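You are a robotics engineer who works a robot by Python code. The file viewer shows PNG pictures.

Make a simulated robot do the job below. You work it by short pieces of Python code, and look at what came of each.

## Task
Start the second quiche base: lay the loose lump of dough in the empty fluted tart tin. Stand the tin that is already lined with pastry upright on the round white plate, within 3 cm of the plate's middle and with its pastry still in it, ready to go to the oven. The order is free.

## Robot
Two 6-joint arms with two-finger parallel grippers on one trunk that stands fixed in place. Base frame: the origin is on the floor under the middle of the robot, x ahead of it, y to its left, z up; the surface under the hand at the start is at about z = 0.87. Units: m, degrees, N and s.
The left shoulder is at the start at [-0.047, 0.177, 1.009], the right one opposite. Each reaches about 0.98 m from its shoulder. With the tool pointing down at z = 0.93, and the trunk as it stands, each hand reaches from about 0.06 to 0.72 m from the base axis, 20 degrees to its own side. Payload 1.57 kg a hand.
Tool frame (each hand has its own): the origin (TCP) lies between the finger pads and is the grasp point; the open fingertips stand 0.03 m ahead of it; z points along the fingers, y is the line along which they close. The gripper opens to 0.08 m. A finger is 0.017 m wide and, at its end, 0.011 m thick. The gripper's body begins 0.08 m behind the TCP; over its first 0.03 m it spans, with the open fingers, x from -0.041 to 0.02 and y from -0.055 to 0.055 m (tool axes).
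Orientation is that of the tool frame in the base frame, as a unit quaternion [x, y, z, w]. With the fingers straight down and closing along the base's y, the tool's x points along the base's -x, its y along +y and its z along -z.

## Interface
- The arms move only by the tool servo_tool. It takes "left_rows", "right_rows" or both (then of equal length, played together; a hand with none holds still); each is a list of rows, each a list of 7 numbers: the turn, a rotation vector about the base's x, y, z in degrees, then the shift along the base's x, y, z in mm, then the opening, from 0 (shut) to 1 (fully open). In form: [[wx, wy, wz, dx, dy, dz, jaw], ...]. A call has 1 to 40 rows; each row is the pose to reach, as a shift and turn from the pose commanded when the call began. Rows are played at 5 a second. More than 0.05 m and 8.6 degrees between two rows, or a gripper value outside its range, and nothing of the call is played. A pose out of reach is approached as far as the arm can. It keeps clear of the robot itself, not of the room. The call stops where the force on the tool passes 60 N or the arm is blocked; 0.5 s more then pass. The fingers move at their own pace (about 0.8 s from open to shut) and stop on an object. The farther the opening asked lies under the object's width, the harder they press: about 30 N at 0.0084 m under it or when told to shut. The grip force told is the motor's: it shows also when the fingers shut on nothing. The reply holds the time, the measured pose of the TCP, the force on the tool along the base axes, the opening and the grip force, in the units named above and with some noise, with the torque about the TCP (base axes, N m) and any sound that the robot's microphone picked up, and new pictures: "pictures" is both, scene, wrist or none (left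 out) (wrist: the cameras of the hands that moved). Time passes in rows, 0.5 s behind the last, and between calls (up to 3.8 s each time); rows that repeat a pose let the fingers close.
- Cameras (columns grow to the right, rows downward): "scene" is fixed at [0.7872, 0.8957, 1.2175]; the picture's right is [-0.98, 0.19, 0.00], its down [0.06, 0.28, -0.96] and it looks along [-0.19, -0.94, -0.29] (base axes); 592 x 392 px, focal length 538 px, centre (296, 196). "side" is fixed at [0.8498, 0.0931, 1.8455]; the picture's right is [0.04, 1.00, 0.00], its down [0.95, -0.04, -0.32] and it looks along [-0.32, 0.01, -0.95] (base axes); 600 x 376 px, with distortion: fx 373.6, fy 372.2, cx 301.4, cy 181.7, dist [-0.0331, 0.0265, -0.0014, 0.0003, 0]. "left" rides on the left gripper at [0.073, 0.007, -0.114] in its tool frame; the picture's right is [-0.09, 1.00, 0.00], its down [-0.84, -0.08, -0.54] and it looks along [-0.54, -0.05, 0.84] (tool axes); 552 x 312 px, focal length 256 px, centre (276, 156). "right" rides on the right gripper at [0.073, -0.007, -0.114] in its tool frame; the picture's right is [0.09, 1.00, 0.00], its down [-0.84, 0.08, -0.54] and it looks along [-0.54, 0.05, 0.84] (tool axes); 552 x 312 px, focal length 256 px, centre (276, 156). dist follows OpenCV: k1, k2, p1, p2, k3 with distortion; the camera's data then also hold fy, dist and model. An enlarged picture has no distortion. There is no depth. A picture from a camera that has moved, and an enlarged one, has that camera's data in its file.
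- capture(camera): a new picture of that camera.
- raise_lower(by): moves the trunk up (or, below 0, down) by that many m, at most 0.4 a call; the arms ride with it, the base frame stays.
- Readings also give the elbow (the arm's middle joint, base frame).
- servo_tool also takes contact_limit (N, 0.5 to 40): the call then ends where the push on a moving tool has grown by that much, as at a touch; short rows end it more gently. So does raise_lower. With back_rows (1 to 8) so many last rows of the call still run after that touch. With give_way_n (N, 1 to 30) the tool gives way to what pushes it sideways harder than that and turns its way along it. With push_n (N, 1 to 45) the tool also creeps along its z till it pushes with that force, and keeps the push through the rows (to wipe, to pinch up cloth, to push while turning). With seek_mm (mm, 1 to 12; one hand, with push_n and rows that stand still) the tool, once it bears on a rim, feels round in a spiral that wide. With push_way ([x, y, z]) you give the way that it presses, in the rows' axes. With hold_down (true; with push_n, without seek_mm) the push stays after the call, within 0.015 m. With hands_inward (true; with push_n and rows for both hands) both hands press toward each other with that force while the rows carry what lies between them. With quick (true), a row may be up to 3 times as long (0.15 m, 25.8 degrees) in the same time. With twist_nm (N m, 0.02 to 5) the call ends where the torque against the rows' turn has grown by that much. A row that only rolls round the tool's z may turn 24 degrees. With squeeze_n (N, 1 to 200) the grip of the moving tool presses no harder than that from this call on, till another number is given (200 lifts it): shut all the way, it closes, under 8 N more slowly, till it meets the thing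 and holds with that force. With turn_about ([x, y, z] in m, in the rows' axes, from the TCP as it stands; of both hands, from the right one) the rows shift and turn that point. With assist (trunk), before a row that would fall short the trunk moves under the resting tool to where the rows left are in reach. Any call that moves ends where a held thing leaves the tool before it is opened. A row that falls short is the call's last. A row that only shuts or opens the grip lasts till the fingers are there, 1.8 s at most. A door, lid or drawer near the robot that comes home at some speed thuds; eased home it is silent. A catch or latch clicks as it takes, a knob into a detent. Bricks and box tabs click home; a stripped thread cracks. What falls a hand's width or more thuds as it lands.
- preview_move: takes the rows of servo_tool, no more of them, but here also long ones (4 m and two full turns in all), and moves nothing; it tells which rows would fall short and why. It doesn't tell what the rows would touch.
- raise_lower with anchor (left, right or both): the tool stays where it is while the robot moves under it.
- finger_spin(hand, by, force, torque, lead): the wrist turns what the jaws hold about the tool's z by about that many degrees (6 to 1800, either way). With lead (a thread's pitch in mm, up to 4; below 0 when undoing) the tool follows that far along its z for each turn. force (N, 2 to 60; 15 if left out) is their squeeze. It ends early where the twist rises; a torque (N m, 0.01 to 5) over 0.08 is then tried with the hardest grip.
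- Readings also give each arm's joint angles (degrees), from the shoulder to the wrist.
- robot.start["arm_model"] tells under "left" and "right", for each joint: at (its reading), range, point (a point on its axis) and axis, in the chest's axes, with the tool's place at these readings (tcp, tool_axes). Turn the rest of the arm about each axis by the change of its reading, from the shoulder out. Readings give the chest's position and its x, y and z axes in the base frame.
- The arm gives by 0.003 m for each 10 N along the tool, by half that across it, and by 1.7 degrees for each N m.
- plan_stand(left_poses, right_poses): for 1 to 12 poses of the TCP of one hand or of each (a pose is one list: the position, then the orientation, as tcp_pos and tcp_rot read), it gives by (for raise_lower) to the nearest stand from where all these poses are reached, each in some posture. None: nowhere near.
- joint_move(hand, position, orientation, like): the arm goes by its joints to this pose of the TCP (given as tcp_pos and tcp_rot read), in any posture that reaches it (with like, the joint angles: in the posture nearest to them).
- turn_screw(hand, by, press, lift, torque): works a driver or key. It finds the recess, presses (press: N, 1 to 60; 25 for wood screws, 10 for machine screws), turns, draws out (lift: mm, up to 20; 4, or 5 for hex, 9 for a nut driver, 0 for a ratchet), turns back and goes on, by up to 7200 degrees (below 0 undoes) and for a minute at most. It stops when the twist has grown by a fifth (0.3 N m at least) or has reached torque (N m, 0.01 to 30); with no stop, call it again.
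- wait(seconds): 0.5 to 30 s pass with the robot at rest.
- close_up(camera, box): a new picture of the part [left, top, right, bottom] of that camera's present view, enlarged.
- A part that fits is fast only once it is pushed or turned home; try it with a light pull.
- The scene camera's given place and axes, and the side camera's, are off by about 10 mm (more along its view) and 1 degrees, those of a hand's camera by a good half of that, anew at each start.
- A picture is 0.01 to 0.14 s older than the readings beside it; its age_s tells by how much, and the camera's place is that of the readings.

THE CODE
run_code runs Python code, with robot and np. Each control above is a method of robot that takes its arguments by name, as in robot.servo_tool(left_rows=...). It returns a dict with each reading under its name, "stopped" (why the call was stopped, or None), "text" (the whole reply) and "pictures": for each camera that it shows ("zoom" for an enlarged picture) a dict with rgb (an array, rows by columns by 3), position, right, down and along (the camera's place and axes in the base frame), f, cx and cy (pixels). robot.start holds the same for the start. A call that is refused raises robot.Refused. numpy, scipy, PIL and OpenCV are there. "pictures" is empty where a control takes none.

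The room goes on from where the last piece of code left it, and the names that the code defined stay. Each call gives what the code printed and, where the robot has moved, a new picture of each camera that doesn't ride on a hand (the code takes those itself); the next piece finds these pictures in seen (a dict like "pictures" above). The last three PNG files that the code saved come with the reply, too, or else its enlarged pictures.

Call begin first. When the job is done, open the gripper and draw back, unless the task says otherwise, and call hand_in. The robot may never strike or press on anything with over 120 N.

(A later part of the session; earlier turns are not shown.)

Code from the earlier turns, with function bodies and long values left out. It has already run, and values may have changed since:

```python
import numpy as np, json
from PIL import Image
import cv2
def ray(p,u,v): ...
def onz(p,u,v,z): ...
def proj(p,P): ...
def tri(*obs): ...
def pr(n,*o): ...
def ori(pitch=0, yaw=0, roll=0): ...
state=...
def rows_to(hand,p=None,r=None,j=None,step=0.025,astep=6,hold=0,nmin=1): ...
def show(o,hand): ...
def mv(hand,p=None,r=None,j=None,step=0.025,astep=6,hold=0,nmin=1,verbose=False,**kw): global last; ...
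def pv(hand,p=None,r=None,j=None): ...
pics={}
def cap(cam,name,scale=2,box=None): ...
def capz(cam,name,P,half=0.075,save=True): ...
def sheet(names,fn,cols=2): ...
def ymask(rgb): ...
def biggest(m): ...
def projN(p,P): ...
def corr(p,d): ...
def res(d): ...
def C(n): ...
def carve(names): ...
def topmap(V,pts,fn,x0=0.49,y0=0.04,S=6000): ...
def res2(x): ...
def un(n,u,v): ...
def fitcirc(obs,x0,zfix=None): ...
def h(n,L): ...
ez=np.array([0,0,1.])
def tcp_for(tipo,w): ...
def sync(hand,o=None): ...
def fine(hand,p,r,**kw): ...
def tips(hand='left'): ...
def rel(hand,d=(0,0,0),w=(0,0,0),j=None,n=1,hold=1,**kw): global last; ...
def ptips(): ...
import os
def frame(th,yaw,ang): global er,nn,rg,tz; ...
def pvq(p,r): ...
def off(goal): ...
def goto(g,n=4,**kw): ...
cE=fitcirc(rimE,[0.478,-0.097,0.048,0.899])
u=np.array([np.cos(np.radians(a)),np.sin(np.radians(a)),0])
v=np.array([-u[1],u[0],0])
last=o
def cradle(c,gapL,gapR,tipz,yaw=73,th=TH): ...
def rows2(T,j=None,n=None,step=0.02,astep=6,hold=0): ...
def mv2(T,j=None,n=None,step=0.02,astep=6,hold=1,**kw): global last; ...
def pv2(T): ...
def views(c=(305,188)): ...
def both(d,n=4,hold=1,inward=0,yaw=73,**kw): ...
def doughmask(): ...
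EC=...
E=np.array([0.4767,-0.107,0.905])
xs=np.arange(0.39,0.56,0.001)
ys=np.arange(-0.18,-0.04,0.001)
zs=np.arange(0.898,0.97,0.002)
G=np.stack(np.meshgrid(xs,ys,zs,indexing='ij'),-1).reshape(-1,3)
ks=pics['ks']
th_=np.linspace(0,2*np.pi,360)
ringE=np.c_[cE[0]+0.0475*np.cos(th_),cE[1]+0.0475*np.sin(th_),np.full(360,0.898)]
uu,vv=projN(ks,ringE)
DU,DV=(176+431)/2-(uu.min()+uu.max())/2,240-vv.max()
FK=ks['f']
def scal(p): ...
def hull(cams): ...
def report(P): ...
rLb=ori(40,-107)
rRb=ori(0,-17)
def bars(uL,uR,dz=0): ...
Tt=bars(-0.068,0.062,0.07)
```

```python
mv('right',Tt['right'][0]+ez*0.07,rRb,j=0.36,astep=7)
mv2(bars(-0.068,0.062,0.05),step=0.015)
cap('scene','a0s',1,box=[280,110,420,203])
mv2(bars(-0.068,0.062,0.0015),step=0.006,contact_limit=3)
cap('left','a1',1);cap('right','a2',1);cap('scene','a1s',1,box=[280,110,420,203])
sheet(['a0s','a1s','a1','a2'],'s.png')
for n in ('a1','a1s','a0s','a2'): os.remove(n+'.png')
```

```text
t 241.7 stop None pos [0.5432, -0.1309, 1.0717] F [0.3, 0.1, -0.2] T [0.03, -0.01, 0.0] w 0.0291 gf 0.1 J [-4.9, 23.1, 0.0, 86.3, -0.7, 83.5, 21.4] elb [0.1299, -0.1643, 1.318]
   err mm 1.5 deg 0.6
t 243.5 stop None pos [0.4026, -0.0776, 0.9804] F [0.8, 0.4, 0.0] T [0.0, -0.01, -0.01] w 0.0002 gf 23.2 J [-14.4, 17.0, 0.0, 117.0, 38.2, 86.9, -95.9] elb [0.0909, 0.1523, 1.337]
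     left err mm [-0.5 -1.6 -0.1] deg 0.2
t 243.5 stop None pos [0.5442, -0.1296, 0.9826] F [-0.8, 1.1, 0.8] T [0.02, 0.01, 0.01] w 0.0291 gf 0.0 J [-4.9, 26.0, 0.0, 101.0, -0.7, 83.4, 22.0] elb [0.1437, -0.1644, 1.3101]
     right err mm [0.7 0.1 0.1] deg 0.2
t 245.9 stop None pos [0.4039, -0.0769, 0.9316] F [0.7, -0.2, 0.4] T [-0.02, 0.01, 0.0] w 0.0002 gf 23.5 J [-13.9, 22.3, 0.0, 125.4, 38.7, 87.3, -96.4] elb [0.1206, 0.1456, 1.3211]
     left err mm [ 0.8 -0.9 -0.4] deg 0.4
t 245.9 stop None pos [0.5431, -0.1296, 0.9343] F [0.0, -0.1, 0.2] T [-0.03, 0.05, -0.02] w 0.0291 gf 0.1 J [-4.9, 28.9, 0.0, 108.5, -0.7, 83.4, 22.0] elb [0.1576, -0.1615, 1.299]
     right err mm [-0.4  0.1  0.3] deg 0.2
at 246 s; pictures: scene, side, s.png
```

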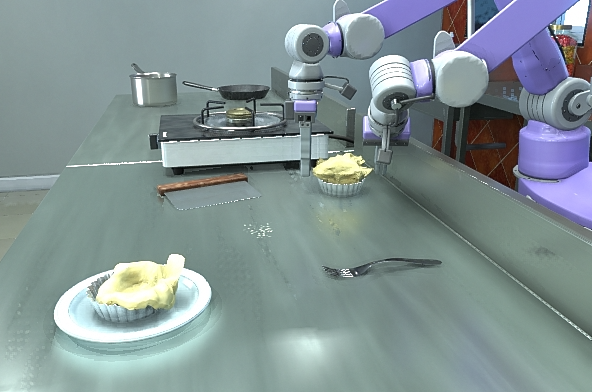

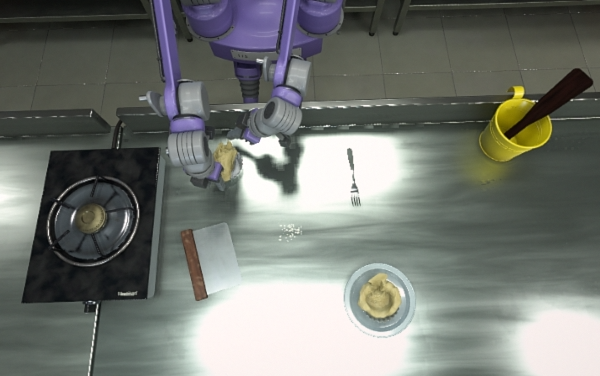

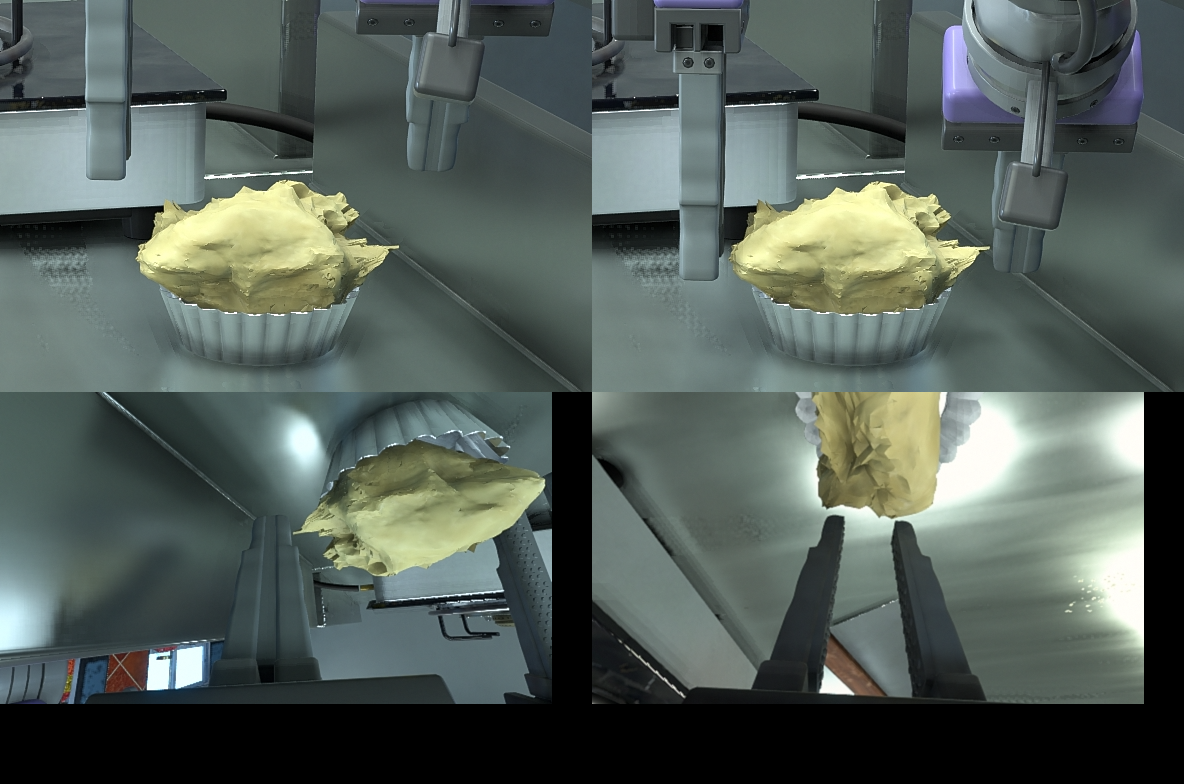

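```python
mv2(bars(-0.046,0.050,0.001),n=6,contact_limit=10)
cap('scene','a0s',1,box=[285,130,405,210])
mv2(bars(-0.031,0.032,0.001),n=7,contact_limit=10)
cap('left','a1',1);cap('right','a2',1);cap('scene','a1s',1,box=[285,130,405,210])
sheet(['a0s','a1s','a1','a2'],'s.png')
for n in ('a1','a1s','a0s','a2'): os.remove(n+'.png')
```

```text
t 247.5 stop None pos [0.4235, -0.082, 0.9328] F [-0.1, -0.4, -0.1] T [-0.01, 0.04, -0.01] w 0.0002 gf 23.5 J [-14.0, 24.8, 0.0, 123.5, 38.7, 86.9, -96.6] elb [0.1346, 0.1433, 1.3131]
     left err mm [-0.6  0.5  1.3] deg 0.5
t 247.5 stop None pos [0.5313, -0.1259, 0.9351] F [1.0, 0.0, 0.4] T [0.01, -0.05, 0.01] w 0.0291 gf 0.4 J [-5.3, 27.2, 0.0, 109.7, -0.7, 83.4, 22.4] elb [0.1513, -0.1627, 1.3072]
     right err mm [-0.8  0.3  1.6] deg 0.2
t 249.5 stop None pos [0.4394, -0.0872, 0.9306] F [-3.0, -0.1, -0.9] T [0.01, 0.04, 0.0] w 0.0002 gf 23.7 J [-14.2, 26.9, 0.0, 122.0, 38.2, 86.9, -96.0] elb [0.1433, 0.14, 1.3048]
     left err mm [ 0.9 -0.3 -0.9] deg 0.3
t 249.5 stop None pos [0.516, -0.1196, 0.933] F [3.9, -1.1, -0.2] T [-0.01, -0.1, 0.05] w 0.0294 gf 0.2 J [-5.8, 25.2, 0.0, 111.2, -0.3, 83.4, 22.8] elb [0.1364, -0.1608, 1.3144]
     right err mm [ 1.2  1.4 -0.5] deg 0.5
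at 250 s; pictures: scene, side, s.png
```

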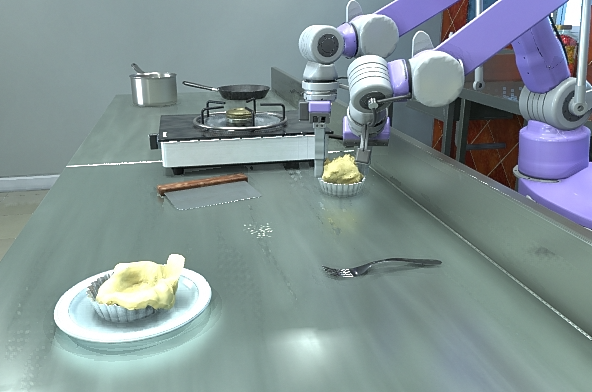

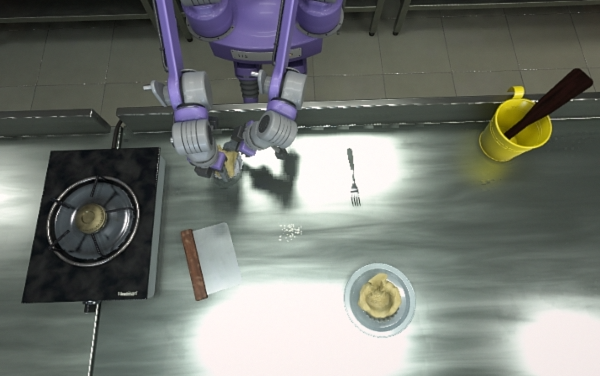

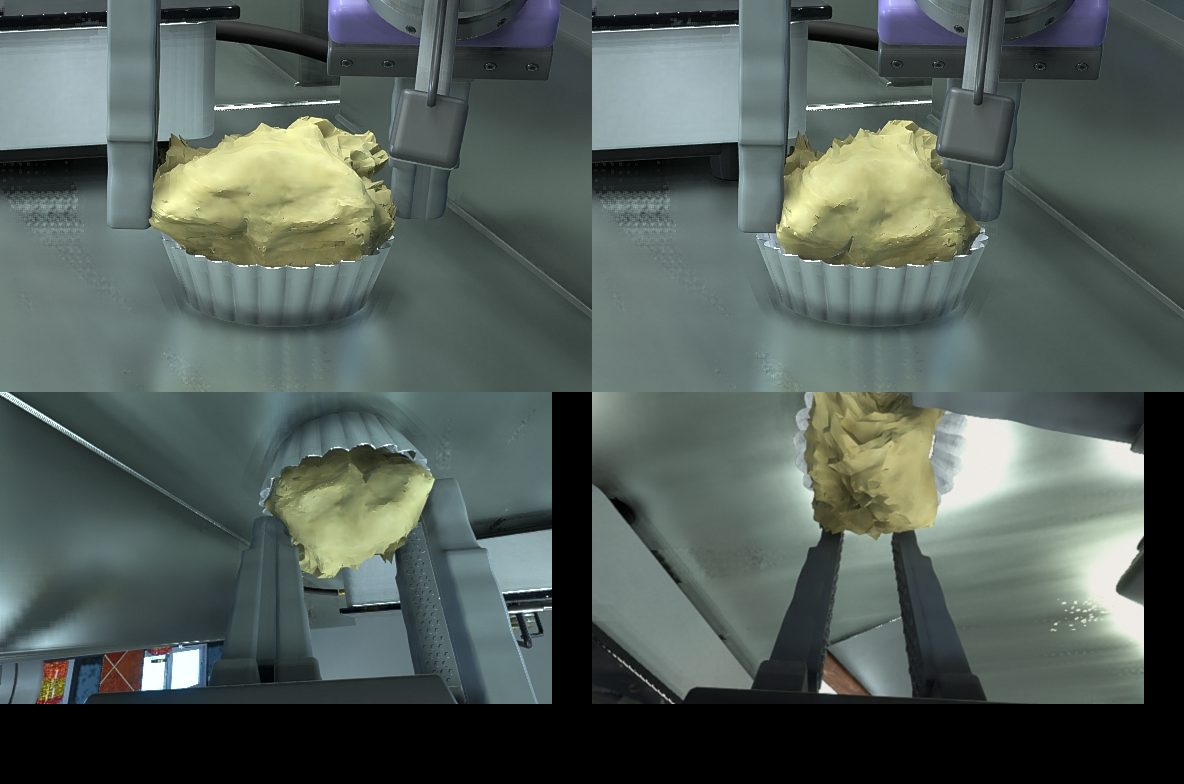

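```python
mv2(bars(-0.052,0.052,0.004),n=6)
cap('scene','a0s',1,box=[285,130,405,210])
mv2(bars(-0.058,0.058,0.09),step=0.02,hold=0)
mv('right',[0.53,-0.20,1.13],rRb,j=1)
mv('right',[0.46,-0.32,1.17],ori(0))
sync('left')
mv('left',[0.49,-0.075,1.05],ori(-10,-107),j=1);capz('left','kb',E,0.075)
mv('left',[0.495,-0.03,1.02],ori(25,-107));capz('left','ka',E,0.07)
cap('scene','ks',1,box=[285,140,395,213])
mv('left',[0.51,0.05,1.05],ori(25,-107));cap('side','kt',1,box=[180,135,275,195])
sheet(['ka','kb','ks','kt'],'s.png')
for n in ('ks','kt','a0s'): os.remove(n+'.png')
```

```text
t 251.1 stop None pos [0.4168, -0.0799, 0.9347] F [1.4, 0.7, 0.0] T [-0.02, 0.0, -0.03] w 0.0002 gf 23.7 J [-14.1, 23.4, 0.0, 123.4, 38.2, 86.7, -96.1] elb [0.1235, 0.1446, 1.3179]
     left err mm [-1.6  0.8  0.2] deg 0.4
t 251.1 stop None pos [0.5327, -0.1276, 0.9353] F [-0.2, 0.0, 0.1] T [0.02, -0.03, 0.01] w 0.029 gf 0.1 J [-5.1, 27.5, 0.0, 109.2, -0.7, 83.7, 21.7] elb [0.1517, -0.1627, 1.3035]
     right err mm [-1.3 -0.8 -1.2] deg 0.5
t 252.5 stop None pos [0.4144, -0.0794, 1.0204] F [0.7, 0.2, -0.3] T [-0.02, -0.01, -0.04] w 0.0002 gf 23.2 J [-14.2, 15.4, 0.0, 109.6, 38.5, 87.0, -96.4] elb [0.0848, 0.156, 1.3353]
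     left err mm [ 1.7 -0.4 -0.1] deg 0.4
t 252.5 stop None pos [0.5388, -0.1307, 1.0252] F [1.2, -0.7, 0.3] T [-0.02, -0.02, -0.01] w 0.029 gf 0.1 J [-4.8, 23.3, 0.0, 94.7, -0.8, 83.3, 21.9] elb [0.1304, -0.1644, 1.3171]
     right err mm [-0.9 -2.1  2.7] deg 0.3
t 254.1 stop None pos [0.5315, -0.2014, 1.1269] F [0.1, -0.8, 0.4] T [-0.01, -0.02, -0.02] w 0.0799 gf 0.0 J [2.7, 20.9, 0.0, 77.3, 0.6, 83.6, 14.1] elb [0.1189, -0.1832, 1.3264]
   err mm 3.7 deg 0.4
t 255.8 stop None pos [0.4627, -0.3172, 1.1658] F [1.4, 0.1, -0.1] T [0.02, 0.05, 0.0] w 0.0799 gf 0.1 J [17.2, 12.7, 0.0, 74.1, 2.2, 83.8, -17.2] elb [0.0683, -0.197, 1.3471]
   err mm 5.7 deg 0.3
clock: 255.8
left_tcp_pos: [0.4148, -0.0794, 1.02]
left_tcp_rot: [0.756, 0.557, -0.276, 0.204]
left_contact_force: [-1.2, 0.0, -0.1]
left_wrist_torque: [-0.02, -0.03, 0.0]
left_grip_width: 0.0002
left_grasp_force: 23.4
left_joint angles: [-14.2, 15.5, 0.0, 109.6, 38.6, 87.1, -96.5]
left_elbow: [0.0848, 0.156, 1.3353]
right_tcp_pos: [0.4627, -0.3172, 1.1658]
right_tcp_rot: [0.001, 1.0, 0.002, 0.0]
right_contact_force: [1.4, 0.1, -0.1]
right_wrist_torque: [0.02, 0.05, 0.0]
right_grip_width: 0.0799
right_grasp_force: 0.1
right_joint angles: [17.2, 12.7, 0.0, 74.1, 2.2, 83.8, -17.2]
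right_elbow: [0.0683, -0.197, 1.3471]
right joints allow a turn about the tool's z of: [190.0, -150.0]
trunk travel left (down, up): [-0.3, 0.028]
chest position: [-0.0702, 0.0005, 1.0237]
chest axes: [[0.9934, 0.0, -0.1143], [0.0, 1.0, 0.0], [0.1143, 0.0, 0.9934]]
t 258.1 stop None pos [0.4894, -0.0775, 1.0506] F [-1.0, -0.1, 0.4] T [0.03, -0.02, -0.01] w 0.0798 gf 0.0 J [-30.6, 25.8, 0.0, 90.8, -12.9, 86.9, -75.5] elb [0.1202, 0.1001, 1.3114]
   err mm 2.6 deg 0.2
t 259.7 stop None pos [0.4944, -0.0298, 1.0221] F [-0.9, 0.3, 0.9] T [0.01, -0.01, 0.0] w 0.0798 gf 0.0 J [-12.4, 23.2, 0.0, 99.6, 23.7, 86.1, -96.9] elb [0.1255, 0.1471, 1.3184]
   err mm 2.2 deg 0.3
t 260.9 stop None pos [0.5087, 0.0487, 1.0509] F [-0.8, 0.6, -0.1] T [-0.03, -0.02, 0.0] w 0.0798 gf 0.0 J [-3.9, 22.6, 0.0, 94.1, 24.0, 89.6, -104.7] elb [0.123, 0.1683, 1.3206]
   err mm 2.0 deg 0.1
at 261 s; pictures: scene, side, s.png
```

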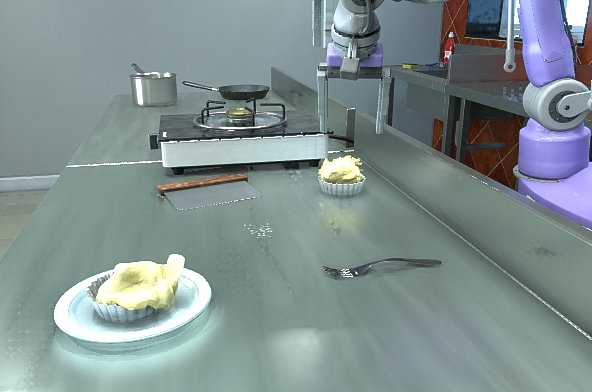

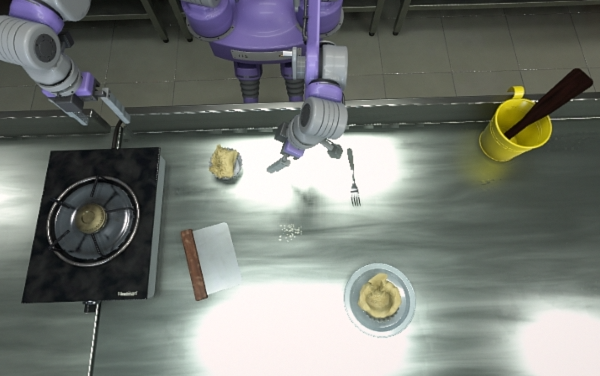

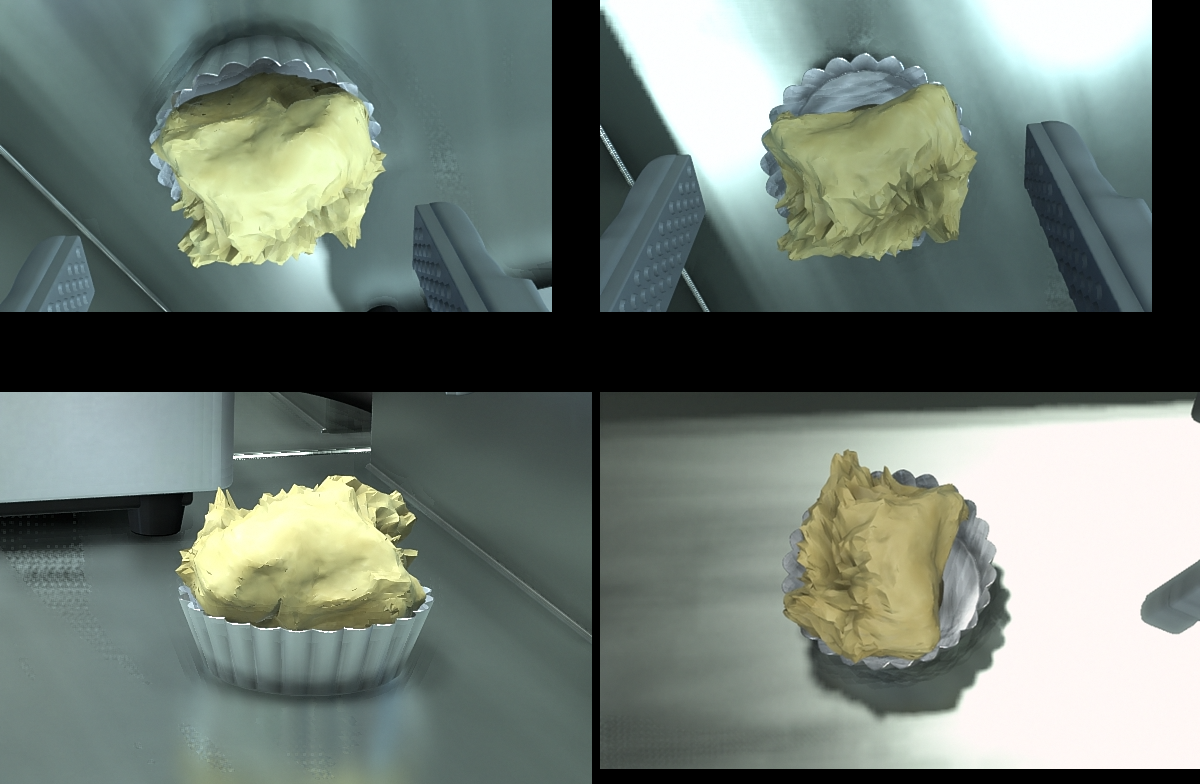

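```python
rP=ori(70,-107,180)
def pad(du,dv,z,r=None):
    r=r or rP
    return EC+u*du+v*dv+ez*z-r.apply([0,0,0.03])
sync('left')
mid=ori(35,-107,90)
pv('left',pad(0,0.02,1.03,mid),mid)
mid2=ori(35,-107,-90)
pv('left',pad(0,0.02,1.03,mid2),mid2)
print(last['left_joint angles'])
```

```text
left hand would fall short: row 11, 12 (row 11: joint 6 at its end (1 is at the shoulder); short by 0.01 m and 8.0 degrees; another posture of the arm reaches the last pose; with assist the robot looks for a place from which the rows are in reach)
every row is in reach
[-3.9, 22.6, 0.0, 94.1, 24.0, 89.6, -104.7]
at 261 s; pictures: scene, side
```

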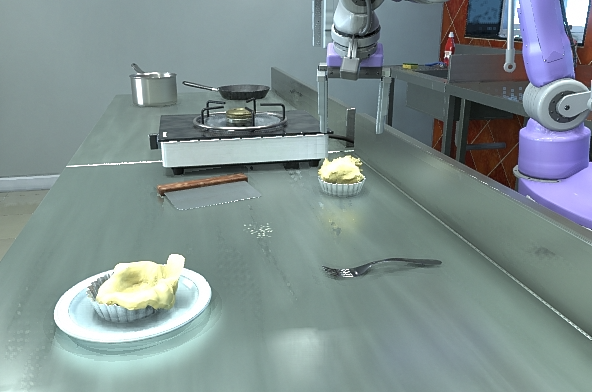

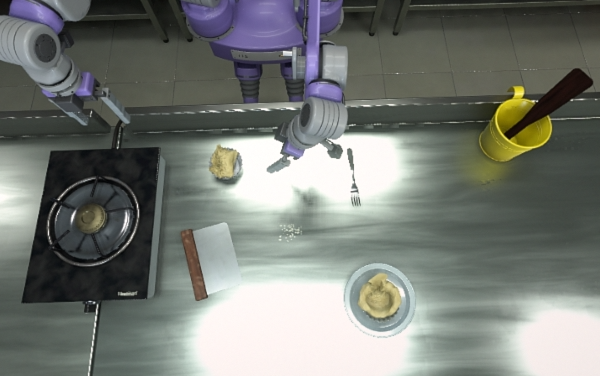

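```python
mv('left',pad(0,0.02,1.03,mid2),mid2,j=0.3)
pv('left',pad(0,-0.01,1.0),rP)
mv('left',pad(0,-0.01,1.0),rP)
pv('left',pad(0,-0.034,0.911),rP)
fine('left',pad(0,-0.034,0.955),rP,step=0.012,hold=1,contact_limit=4)
cap('left','a1',1);cap('scene','a1s',1,box=[270,70,530,242]);cap('side','a1t',1,box=[170,90,370,215])
sheet(['a1','a1s','a1t'],'s.png')
for n in ('a1','a1s','a1t'): os.remove(n+'.png')
```

```text
t 264.5 stop None pos [0.489, -0.0691, 1.0538] F [0.1, -0.1, 0.3] T [0.01, 0.0, 0.01] w 0.0239 gf 0.0 J [-13.2, 23.7, 0.0, 96.6, 33.4, 86.9, -6.3] elb [0.1293, 0.1423, 1.3167]
   err mm 3.0 deg 0.4
every row is in reach
t 268.1 stop None pos [0.4824, -0.0875, 1.0081] F [-0.2, -0.1, -0.1] T [-0.02, -0.01, 0.0] w 0.0239 gf 0.0 J [-6.7, 34.9, 0.0, 118.4, 67.9, 97.1, 80.7] elb [0.1825, 0.1561, 1.2754]
   err mm 3.2 deg 0.5
every row is in reach
t 270.5 stop None pos [0.4751, -0.1129, 0.9662] F [0.4, 0.5, 0.5] T [0.01, -0.03, 0.02] w 0.0239 gf 0.0 J [-9.2, 39.0, 0.0, 124.5, 68.2, 95.1, 81.1] elb [0.2012, 0.1443, 1.263]
   err mm 1.0 deg 0.2
at 271 s; pictures: scene, side, s.png
```

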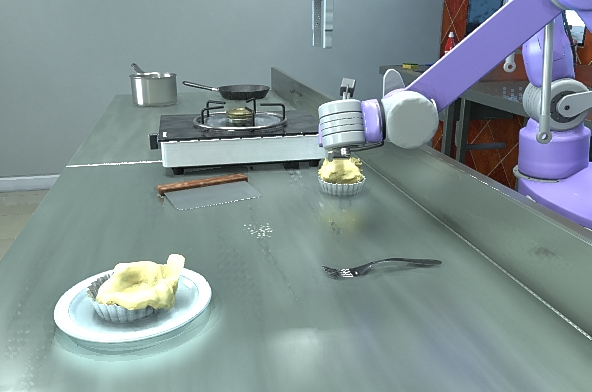

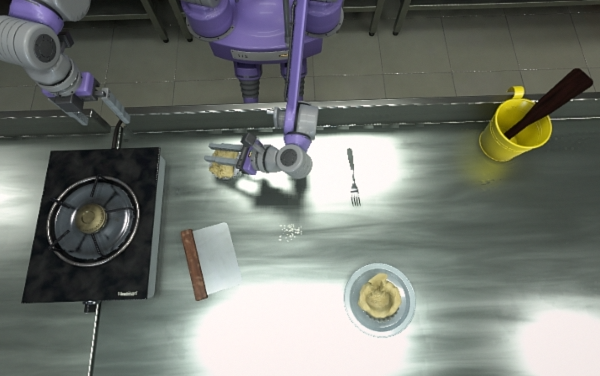

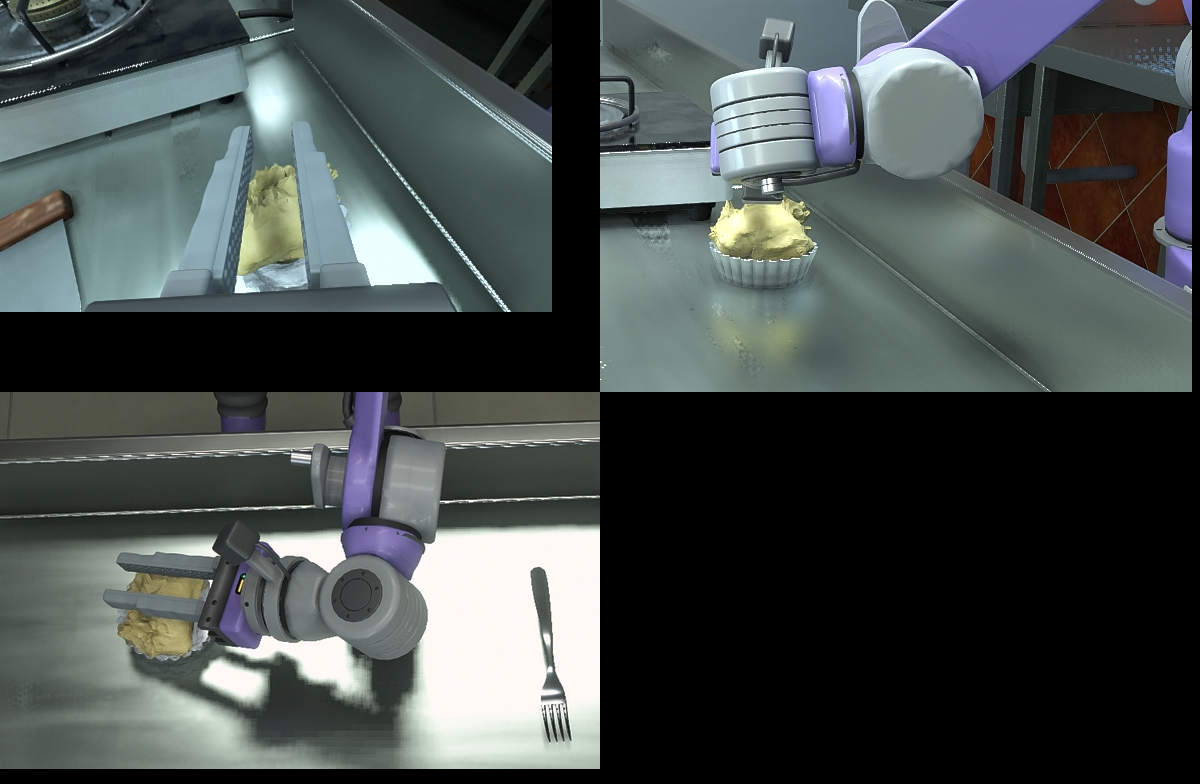

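```python
rel('left',j=0.032/0.08,n=2,hold=0)
fine('left',pad(0,-0.031,0.916),rP,step=0.004,hold=2,contact_limit=14)
cap('left','a1',1,box=[130,90,420,300]);cap('scene','a1s',1,box=[285,135,405,215])
fine('left',pad(0,-0.029,0.955),rP,step=0.008,hold=1)
cap('left','a2',1,box=[130,90,420,300]);cap('scene','a2s',1,box=[285,135,405,215])
sheet(['a1','a1s','a2','a2s'],'s.png')
for n in ('a1','a1s','a2','a2s'): os.remove(n+'.png')
```

```text
t 271.3 stop None pos [0.4751, -0.113, 0.9662] F [0.1, 0.1, -0.2] T [-0.01, 0.01, 0.01] w 0.0321 gf 0.0 J [-9.2, 39.0, 0.0, 124.5, 68.2, 95.1, 81.1] elb [0.2012, 0.1443, 1.263]
t 274.1 stop None pos [0.4745, -0.111, 0.9294] F [-2.0, -1.5, 4.9] T [-0.02, 0.07, 0.01] w 0.0322 gf 0.1 J [-8.8, 43.5, 0.0, 129.2, 68.4, 95.5, 81.0] elb [0.221, 0.143, 1.2392]
   err mm 3.6 deg 0.4
t 275.5 stop None pos [0.4785, -0.1072, 0.9631] F [0.3, 0.7, 0.3] T [0.01, 0.0, 0.02] w 0.0321 gf 0.2 J [-8.6, 39.3, 0.0, 124.5, 67.8, 95.3, 81.0] elb [0.2029, 0.1434, 1.2613]
   err mm 3.1 deg 0.5
at 276 s; pictures: scene, side, s.png
```

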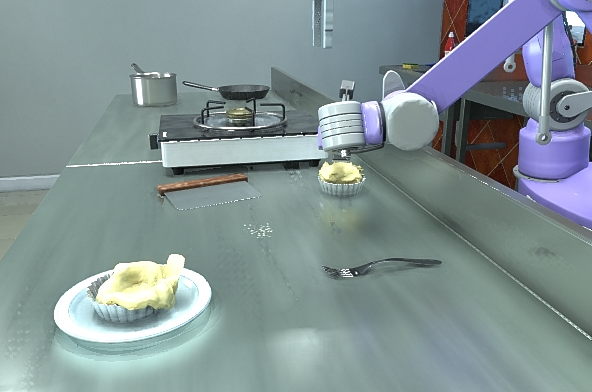

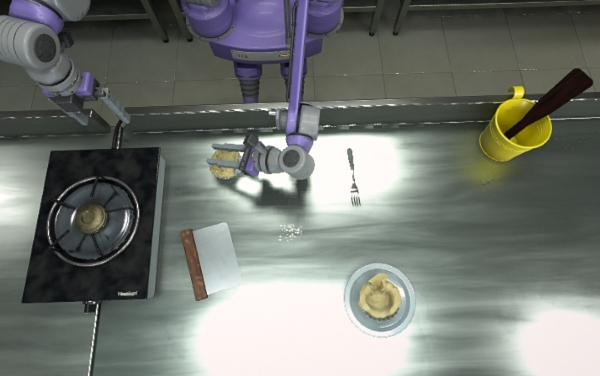

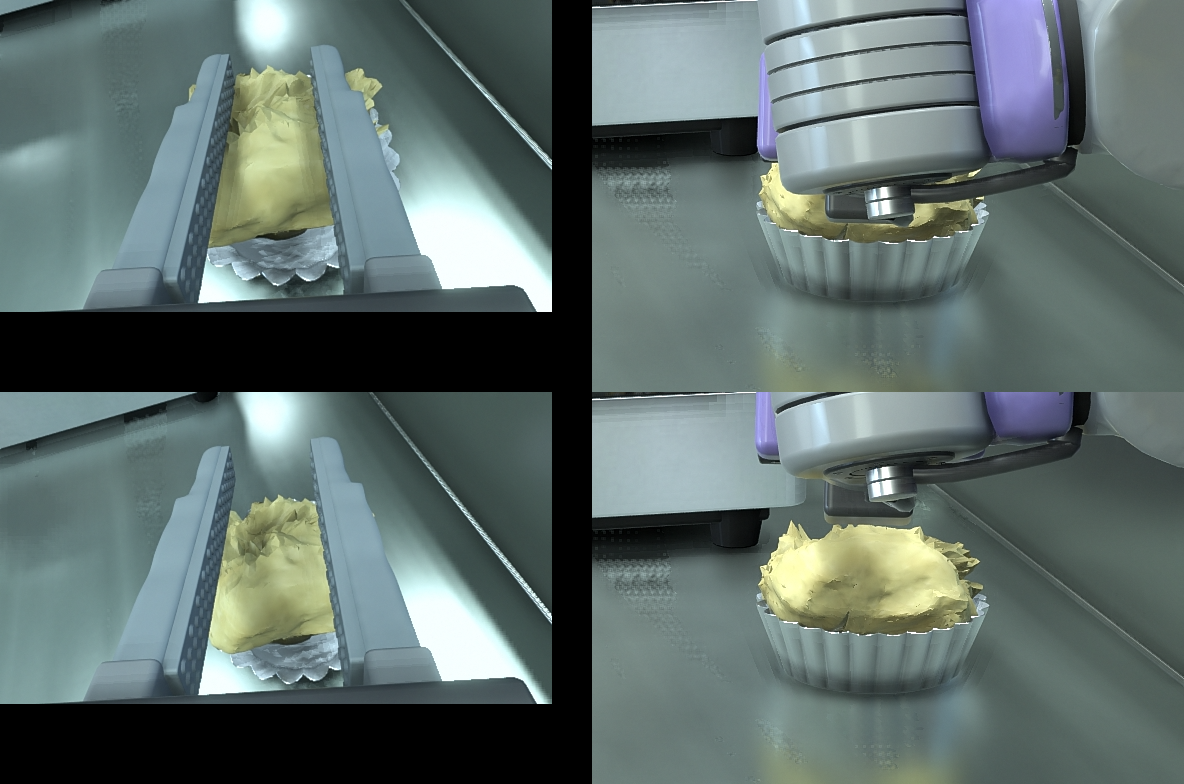

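```python
rel('left',j=0.013/0.08,n=2,hold=1)
fine('left',pad(0,-0.031,0.932),rP,step=0.008)
fine('left',pad(0,-0.022,0.904),rP,step=0.003,hold=3,contact_limit=14)
cap('left','a1',1,box=[130,90,420,300]);cap('scene','a1s',1,box=[285,135,405,215])
fine('left',pad(0,-0.016,0.96),rP,step=0.008,hold=0)
fine('left',pad(0,0.06,1.02),ori(55,-107,180),j=1)
cap('side','a2',1,box=[180,135,275,195]);cap('scene','a2s',1,box=[285,140,395,213])
sheet(['a1','a1s','a2','a2s'],'s.png')
for n in ('a1','a1s','a2','a2s'): os.remove(n+'.png')
```

```text
t 276.9 stop None pos [0.4784, -0.1073, 0.9634] F [-0.4, -0.3, 0.1] T [0.01, 0.0, -0.03] w 0.0127 gf 0.1 J [-8.6, 39.3, 0.0, 124.5, 67.8, 95.3, 81.0] elb [0.2029, 0.1434, 1.2613]
t 277.9 stop None pos [0.4775, -0.1099, 0.9429] F [-0.7, -0.3, 0.9] T [-0.02, -0.01, -0.02] w 0.0127 gf 0.1 J [-8.9, 41.9, 0.0, 127.2, 67.9, 95.5, 80.9] elb [0.2123, 0.137, 1.2482]
   err mm 1.7 deg 0.5
t 280.7 stop stopped in row 11 (left hand): the force on the tool changed by as much as was asked; the commanded pose now lies on the row's line, as far along as the tool got pos [0.4759, -0.103, 0.9213] F [0.1, -1.4, 6.5] T [0.03, 0.02, 0.02] w 0.013 gf 0.5 J [-8.1, 44.4, 0.0, 130.2, 68.5, 96.1, 80.8] elb [0.2224, 0.1467, 1.2363]
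   err mm 7.7 deg 0.4
clock: 280.7
left_tcp_pos: [0.4759, -0.103, 0.9213]
left_tcp_rot: [-0.485, 0.658, -0.342, -0.463]
left_contact_force: [0.1, -1.4, 6.5]
left_wrist_torque: [0.03, 0.02, 0.02]
left_grip_width: 0.013
left_grasp_force: 0.5
left_joint angles: [-8.1, 44.4, 0.0, 130.2, 68.5, 96.1, 80.8]
left_elbow: [0.2224, 0.1467, 1.2363]
right_tcp_pos: [0.462, -0.3171, 1.1663]
right_tcp_rot: [-0.003, 1.0, 0.001, 0.0]
right_contact_force: [0.1, 0.3, 0.6]
right_wrist_torque: [0.02, 0.0, -0.01]
right_grip_width: 0.0799
right_grasp_force: 0.1
right_joint angles: [17.1, 12.7, 0.0, 74.1, 2.1, 83.8, -17.6]
right_elbow: [0.0701, -0.2013, 1.3456]
left joints allow a turn about the tool's z of: [250.0, -90.0]
trunk travel left (down, up): [-0.3, 0.028]
chest position: [-0.0705, -0.0002, 1.0232]
chest axes: [[0.9935, 0.0, -0.1139], [0.0, 1.0, 0.0], [0.1139, 0.0, 0.9935]]
stopped in row 11 (left hand): the force on the tool changed by as much as was asked; the commanded pose now lies on the row's line, as far along as the tool got
t 282.5 stop None pos [0.478, -0.0955, 0.9681] F [-0.4, 0.0, 0.8] T [0.0, -0.02, 0.02] w 0.0131 gf 0.2 J [-7.4, 39.1, 0.0, 124.1, 68.3, 96.7, 80.5] elb [0.203, 0.1504, 1.2612]
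   err mm 3.1 deg 0.4
t 283.9 stop None pos [0.5062, -0.0228, 1.0296] F [-0.1, -0.2, 0.6] T [0.0, -0.02, 0.03] w 0.0801 gf 0.1 J [-2.7, 30.8, 0.0, 106.7, 52.7, 97.5, 76.6] elb [0.1685, 0.1659, 1.2933]
   err mm 3.8 deg 0.4
at 284 s; pictures: scene, side, s.png
```

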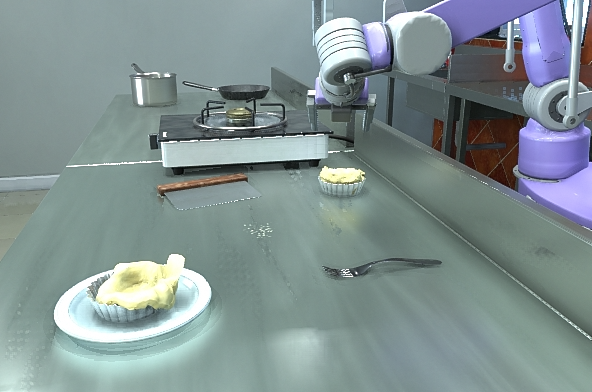

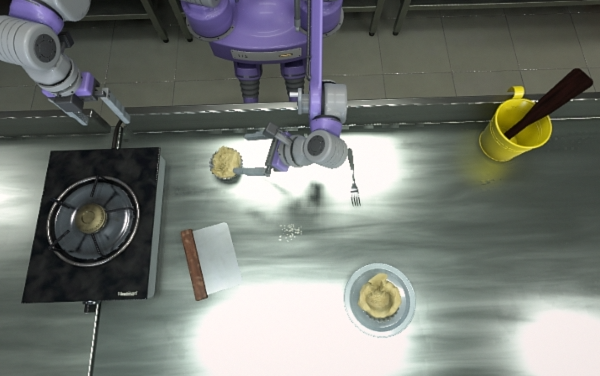

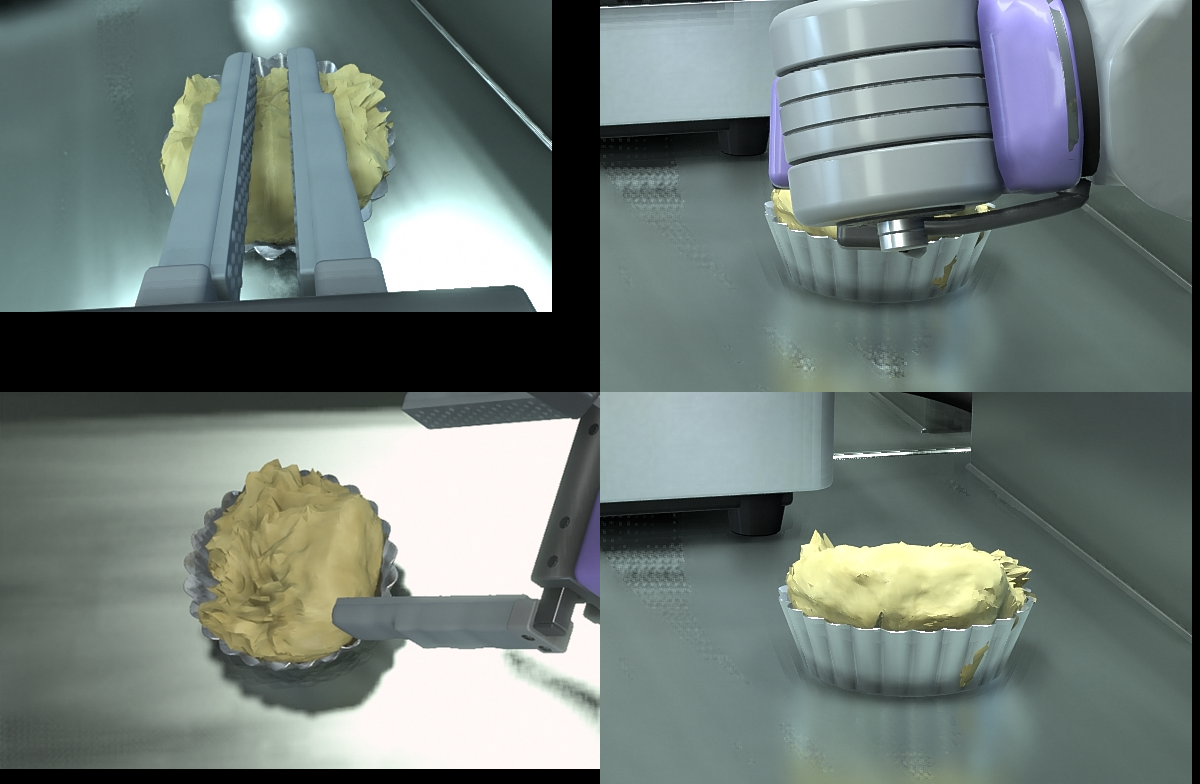

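```python
mv('left',[0.52,0.04,1.04],ori(40,-107,-90))
mv('left',[0.50,0.0,0.985],ori(42,-107,0));capz('left','ma',[0.4767,-0.107,0.89],0.055)
mv('left',[0.52,-0.06,1.02],ori(15,-150,0));capz('left','mb',[0.4767,-0.107,0.89],0.065)
mv('left',[0.60,0.20,1.08],ori(10,-60,0))
cap('side','mc',1,box=[190,130,370,245]);cap('scene','md',1,box=[305,160,380,210])
pics['ma_r']={'rgb':pics['ma']['rgb'][::-1,::-1]}
sheet(['ma_r','mb','mc','md'],'s.png')
for n in ('mc','md'): os.remove(n+'.png')
bot=[un('wa',*q) for q in [(247,265),(300,266),(350,257),(395,234)]]+[un('wb',*q) for q in [(223,252),(268,264),(318,264),(368,253),(408,228)]]+[un('wd',*q) for q in [(208,243),(238,256),(363,243),(388,218)]]
cb3=fitcirc(bot,[0.85,0.282,0.0365,0.877])
rim3=[un('wc',*q) for q in [(290,43),(240,51),(340,49),(190,73),(378,68),(303,237)]]+[un('wa',*q) for q in [(300,78),(255,81),(345,82),(307,191),(265,194)]]+[un('wb',*q) for q in [(325,75),(385,83),(225,186)]]
cr3=fitcirc(rim3,[0.85,0.282,0.048,0.905])
for nm,ob in {'flapL':[un('wa',206,148),un('wb',107,117),un('wc',218,237)],'flapR':[un('wa',391,113),un('wb',274,127),un('wc',386,192),un('wd',447,75)]}.items():
    X,e=tri(*[(C(n),a_,b_) for n,a_,b_ in ob]);print(nm,X,np.round(e,4))
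```

```text
t 287.5 stop None pos [0.5214, 0.0387, 1.0388] F [0.2, -0.4, -0.8] T [0.02, 0.01, -0.02] w 0.0801 gf 0.1 J [-0.1, 28.4, 0.0, 98.6, 38.4, 95.2, -17.1] elb [0.1568, 0.1789, 1.2993]
   err mm 2.3 deg 0.5
t 291.0 stop None pos [0.5023, -0.0007, 0.984] F [-1.4, -0.2, -0.9] T [0.02, -0.02, 0.0] w 0.0801 gf 0.1 J [-3.6, 30.0, 0.0, 109.1, 40.3, 94.3, -104.4] elb [0.1637, 0.1653, 1.2958]
   err mm 2.6 deg 0.4
t 293.2 stop None pos [0.5228, -0.0591, 1.0197] F [-1.0, -0.6, -0.6] T [0.02, 0.01, -0.03] w 0.0801 gf 0.1 J [-19.5, 36.7, 0.0, 89.0, 9.1, 94.0, -130.5] elb [0.1796, 0.109, 1.2704]
   err mm 3.0 deg 0.5
t 296.9 stop None pos [0.6036, 0.2012, 1.0805] F [-0.1, 0.6, 1.1] T [0.03, -0.02, 0.0] w 0.0801 gf 0.0 J [5.7, 31.8, 0.0, 80.0, 10.4, 79.6, -66.8] elb [0.1702, 0.1915, 1.2902]
   err mm 3.8 deg 0.6
[0.8529 0.2777 0.0329 0.8761] rms mm 0.62
[0.8524 0.2799 0.0477 0.9053] rms mm 0.65
flapL [0.7923 0.2988 0.923 ] [0.0005 0.0013 0.0009]
flapR [0.8056 0.2523 0.9245] [0.0006 0.0007 0.0013 0.0015]
at 297 s; pictures: scene, side, s.png
```

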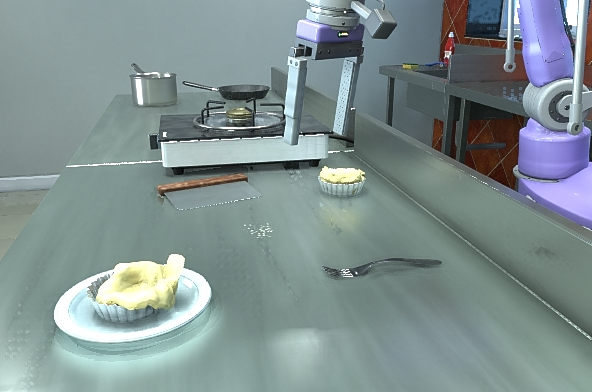

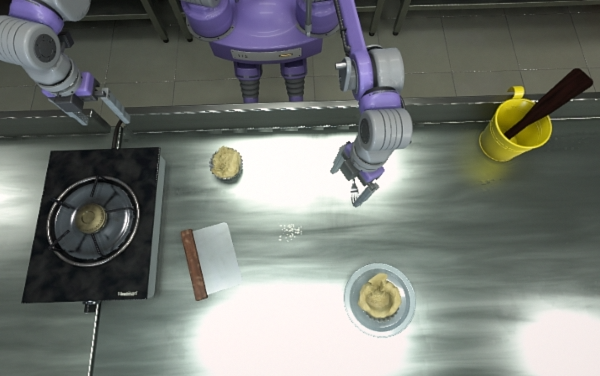

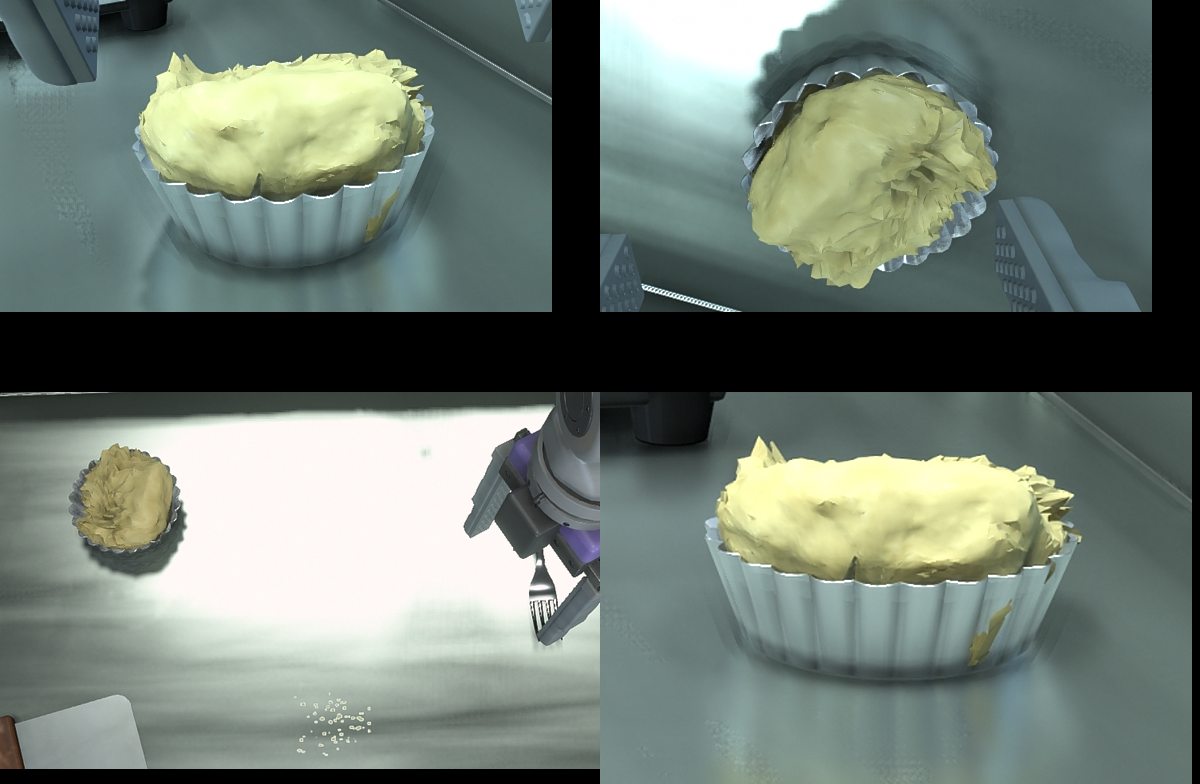

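```python
rF=ori(45,14)
def tipF(x,y,z,r=None):
    r=r or rF
    return np.array([x,y,z])-r.apply([0,0,0.03])
sync('left')
mv('left',tipF(0.75,0.265,0.99),rF,j=0.012/0.08)
fine('left',tipF(0.776,0.270,0.927),rF,step=0.01,hold=1,contact_limit=3)
cap('scene','a0s',1,box=[70,225,220,325])
fine('left',tipF(0.816,0.279,0.922),rF,step=0.005,hold=1,contact_limit=3)
cap('scene','a1s',1,box=[70,225,220,325]);cap('left','a1',1,box=[150,50,400,191]);cap('side','a1t',1,box=[330,265,440,338])
sheet(['a0s','a1s','a1','a1t'],'s.png')
for n in ('a1','a1s','a0s','a1t'): os.remove(n+'.png')
```

```text
t 300.1 stop None pos [0.7273, 0.2604, 1.0106] F [0.5, 0.8, -0.5] T [0.01, 0.01, -0.01] w 0.0122 gf 0.0 J [4.5, 33.5, 0.0, 102.9, -9.7, 39.1, 14.6] elb [0.1821, 0.1872, 1.2835]
   err mm 2.3 deg 0.4
t 303.2 stop None pos [0.7555, 0.2626, 0.9474] F [-0.4, 0.6, 0.4] T [0.02, 0.01, -0.02] w 0.0122 gf 0.0 J [4.5, 42.6, 0.0, 107.5, -10.4, 39.7, 15.2] elb [0.2173, 0.1957, 1.2458]
   err mm 2.4 deg 0.5
t 305.4 stop None pos [0.7955, 0.2741, 0.9441] F [0.6, 0.7, 0.0] T [-0.03, -0.05, -0.01] w 0.0122 gf 0.1 J [5.3, 50.2, 0.0, 101.4, -8.8, 39.2, 13.3] elb [0.2475, 0.2017, 1.2094]
   err mm 0.9 deg 0.4
at 305 s; pictures: scene, side, s.png
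```

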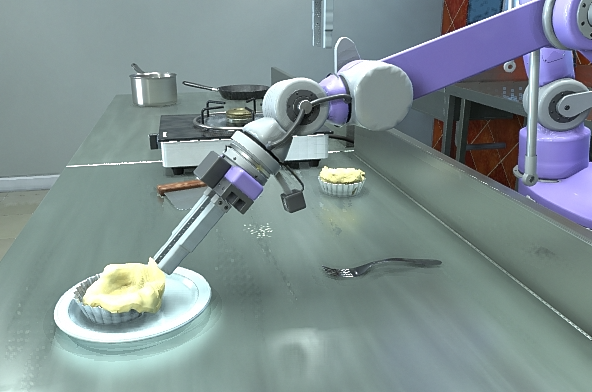

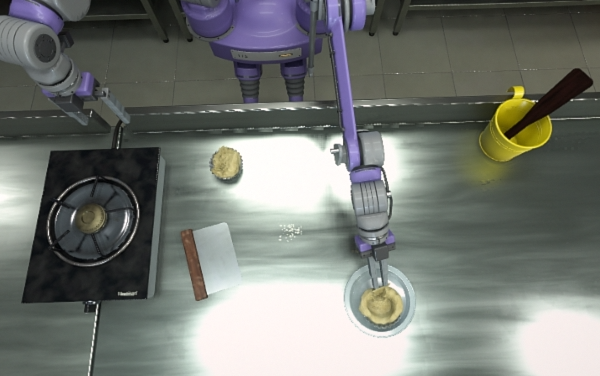

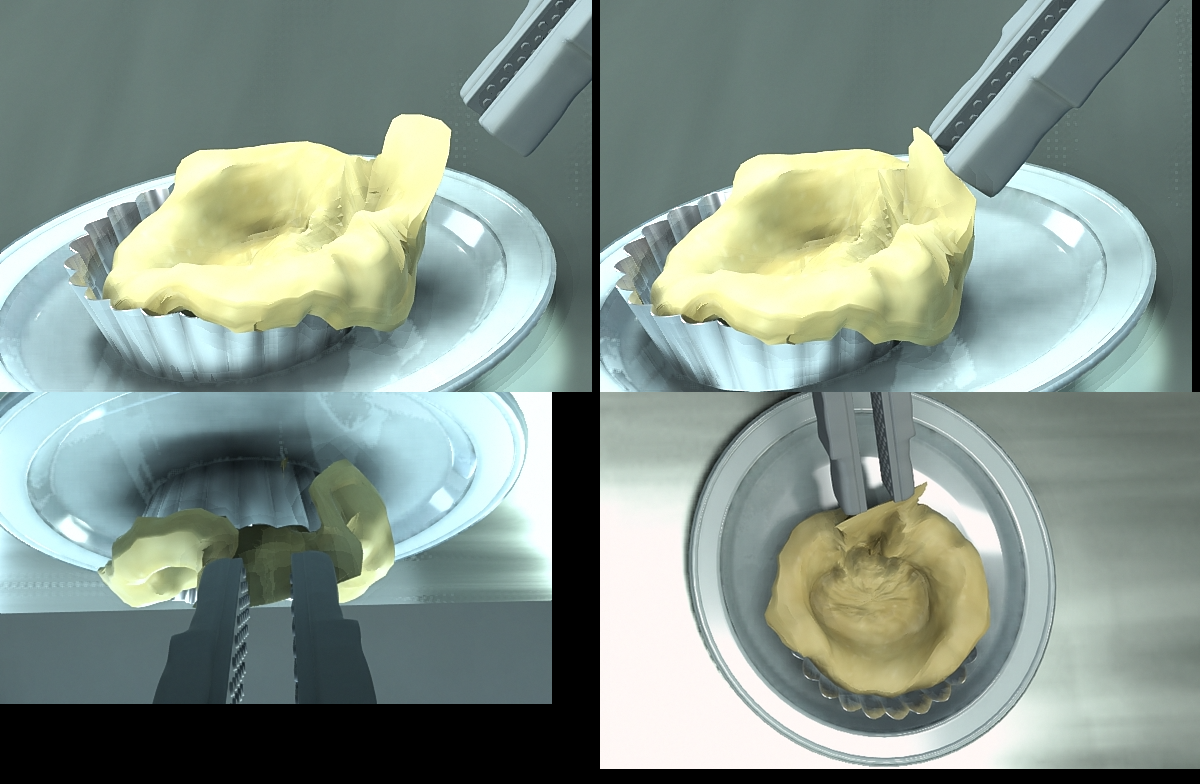

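```python
fine('left',tipF(0.795,0.275,0.935),rF,step=0.006)
fine('left',tipF(0.795,0.275,0.965),rF,step=0.01,hold=1)
cap('side','a0t',1,box=[330,265,440,338]);cap('scene','a0s',1,box=[50,225,220,338])
T=np.array([0.865,0.283,0.90]);capz('left','na',T,0.065)
mv('left',[0.775,0.28,1.03],ori(28,5));capz('left','nb',T,0.10)
for n in ('na','nb'): pics[n+'_r']={'rgb':pics[n]['rgb'][::-1,::-1]}
sheet(['a0t','a0s','na_r','nb_r'],'s.png')
for n in ('a0s','a0t'): os.remove(n+'.png')
```

```text
t 306.9 stop None pos [0.7748, 0.2709, 0.9567] F [0.2, 0.8, -0.3] T [-0.01, 0.02, 0.02] w 0.0122 gf 0.0 J [5.0, 45.4, 0.0, 103.7, -9.7, 39.2, 14.5] elb [0.2315, 0.198, 1.2305]
   err mm 1.2 deg 0.2
t 307.9 stop None pos [0.7756, 0.2688, 0.9837] F [-0.2, -0.4, 0.2] T [0.03, -0.01, -0.01] w 0.0122 gf 0.0 J [4.8, 43.5, 0.0, 99.9, -9.9, 39.2, 14.8] elb [0.2193, 0.1957, 1.2416]
   err mm 3.0 deg 0.2
t 309.3 stop None pos [0.7739, 0.2785, 1.0286] F [-0.4, -0.2, -0.3] T [0.03, -0.01, -0.03] w 0.0122 gf 0.1 J [7.8, 57.3, 0.0, 72.1, 2.3, 55.4, -3.8] elb [0.2629, 0.2149, 1.1745]
   err mm 2.3 deg 0.6
at 309 s; pictures: scene, side, s.png
```

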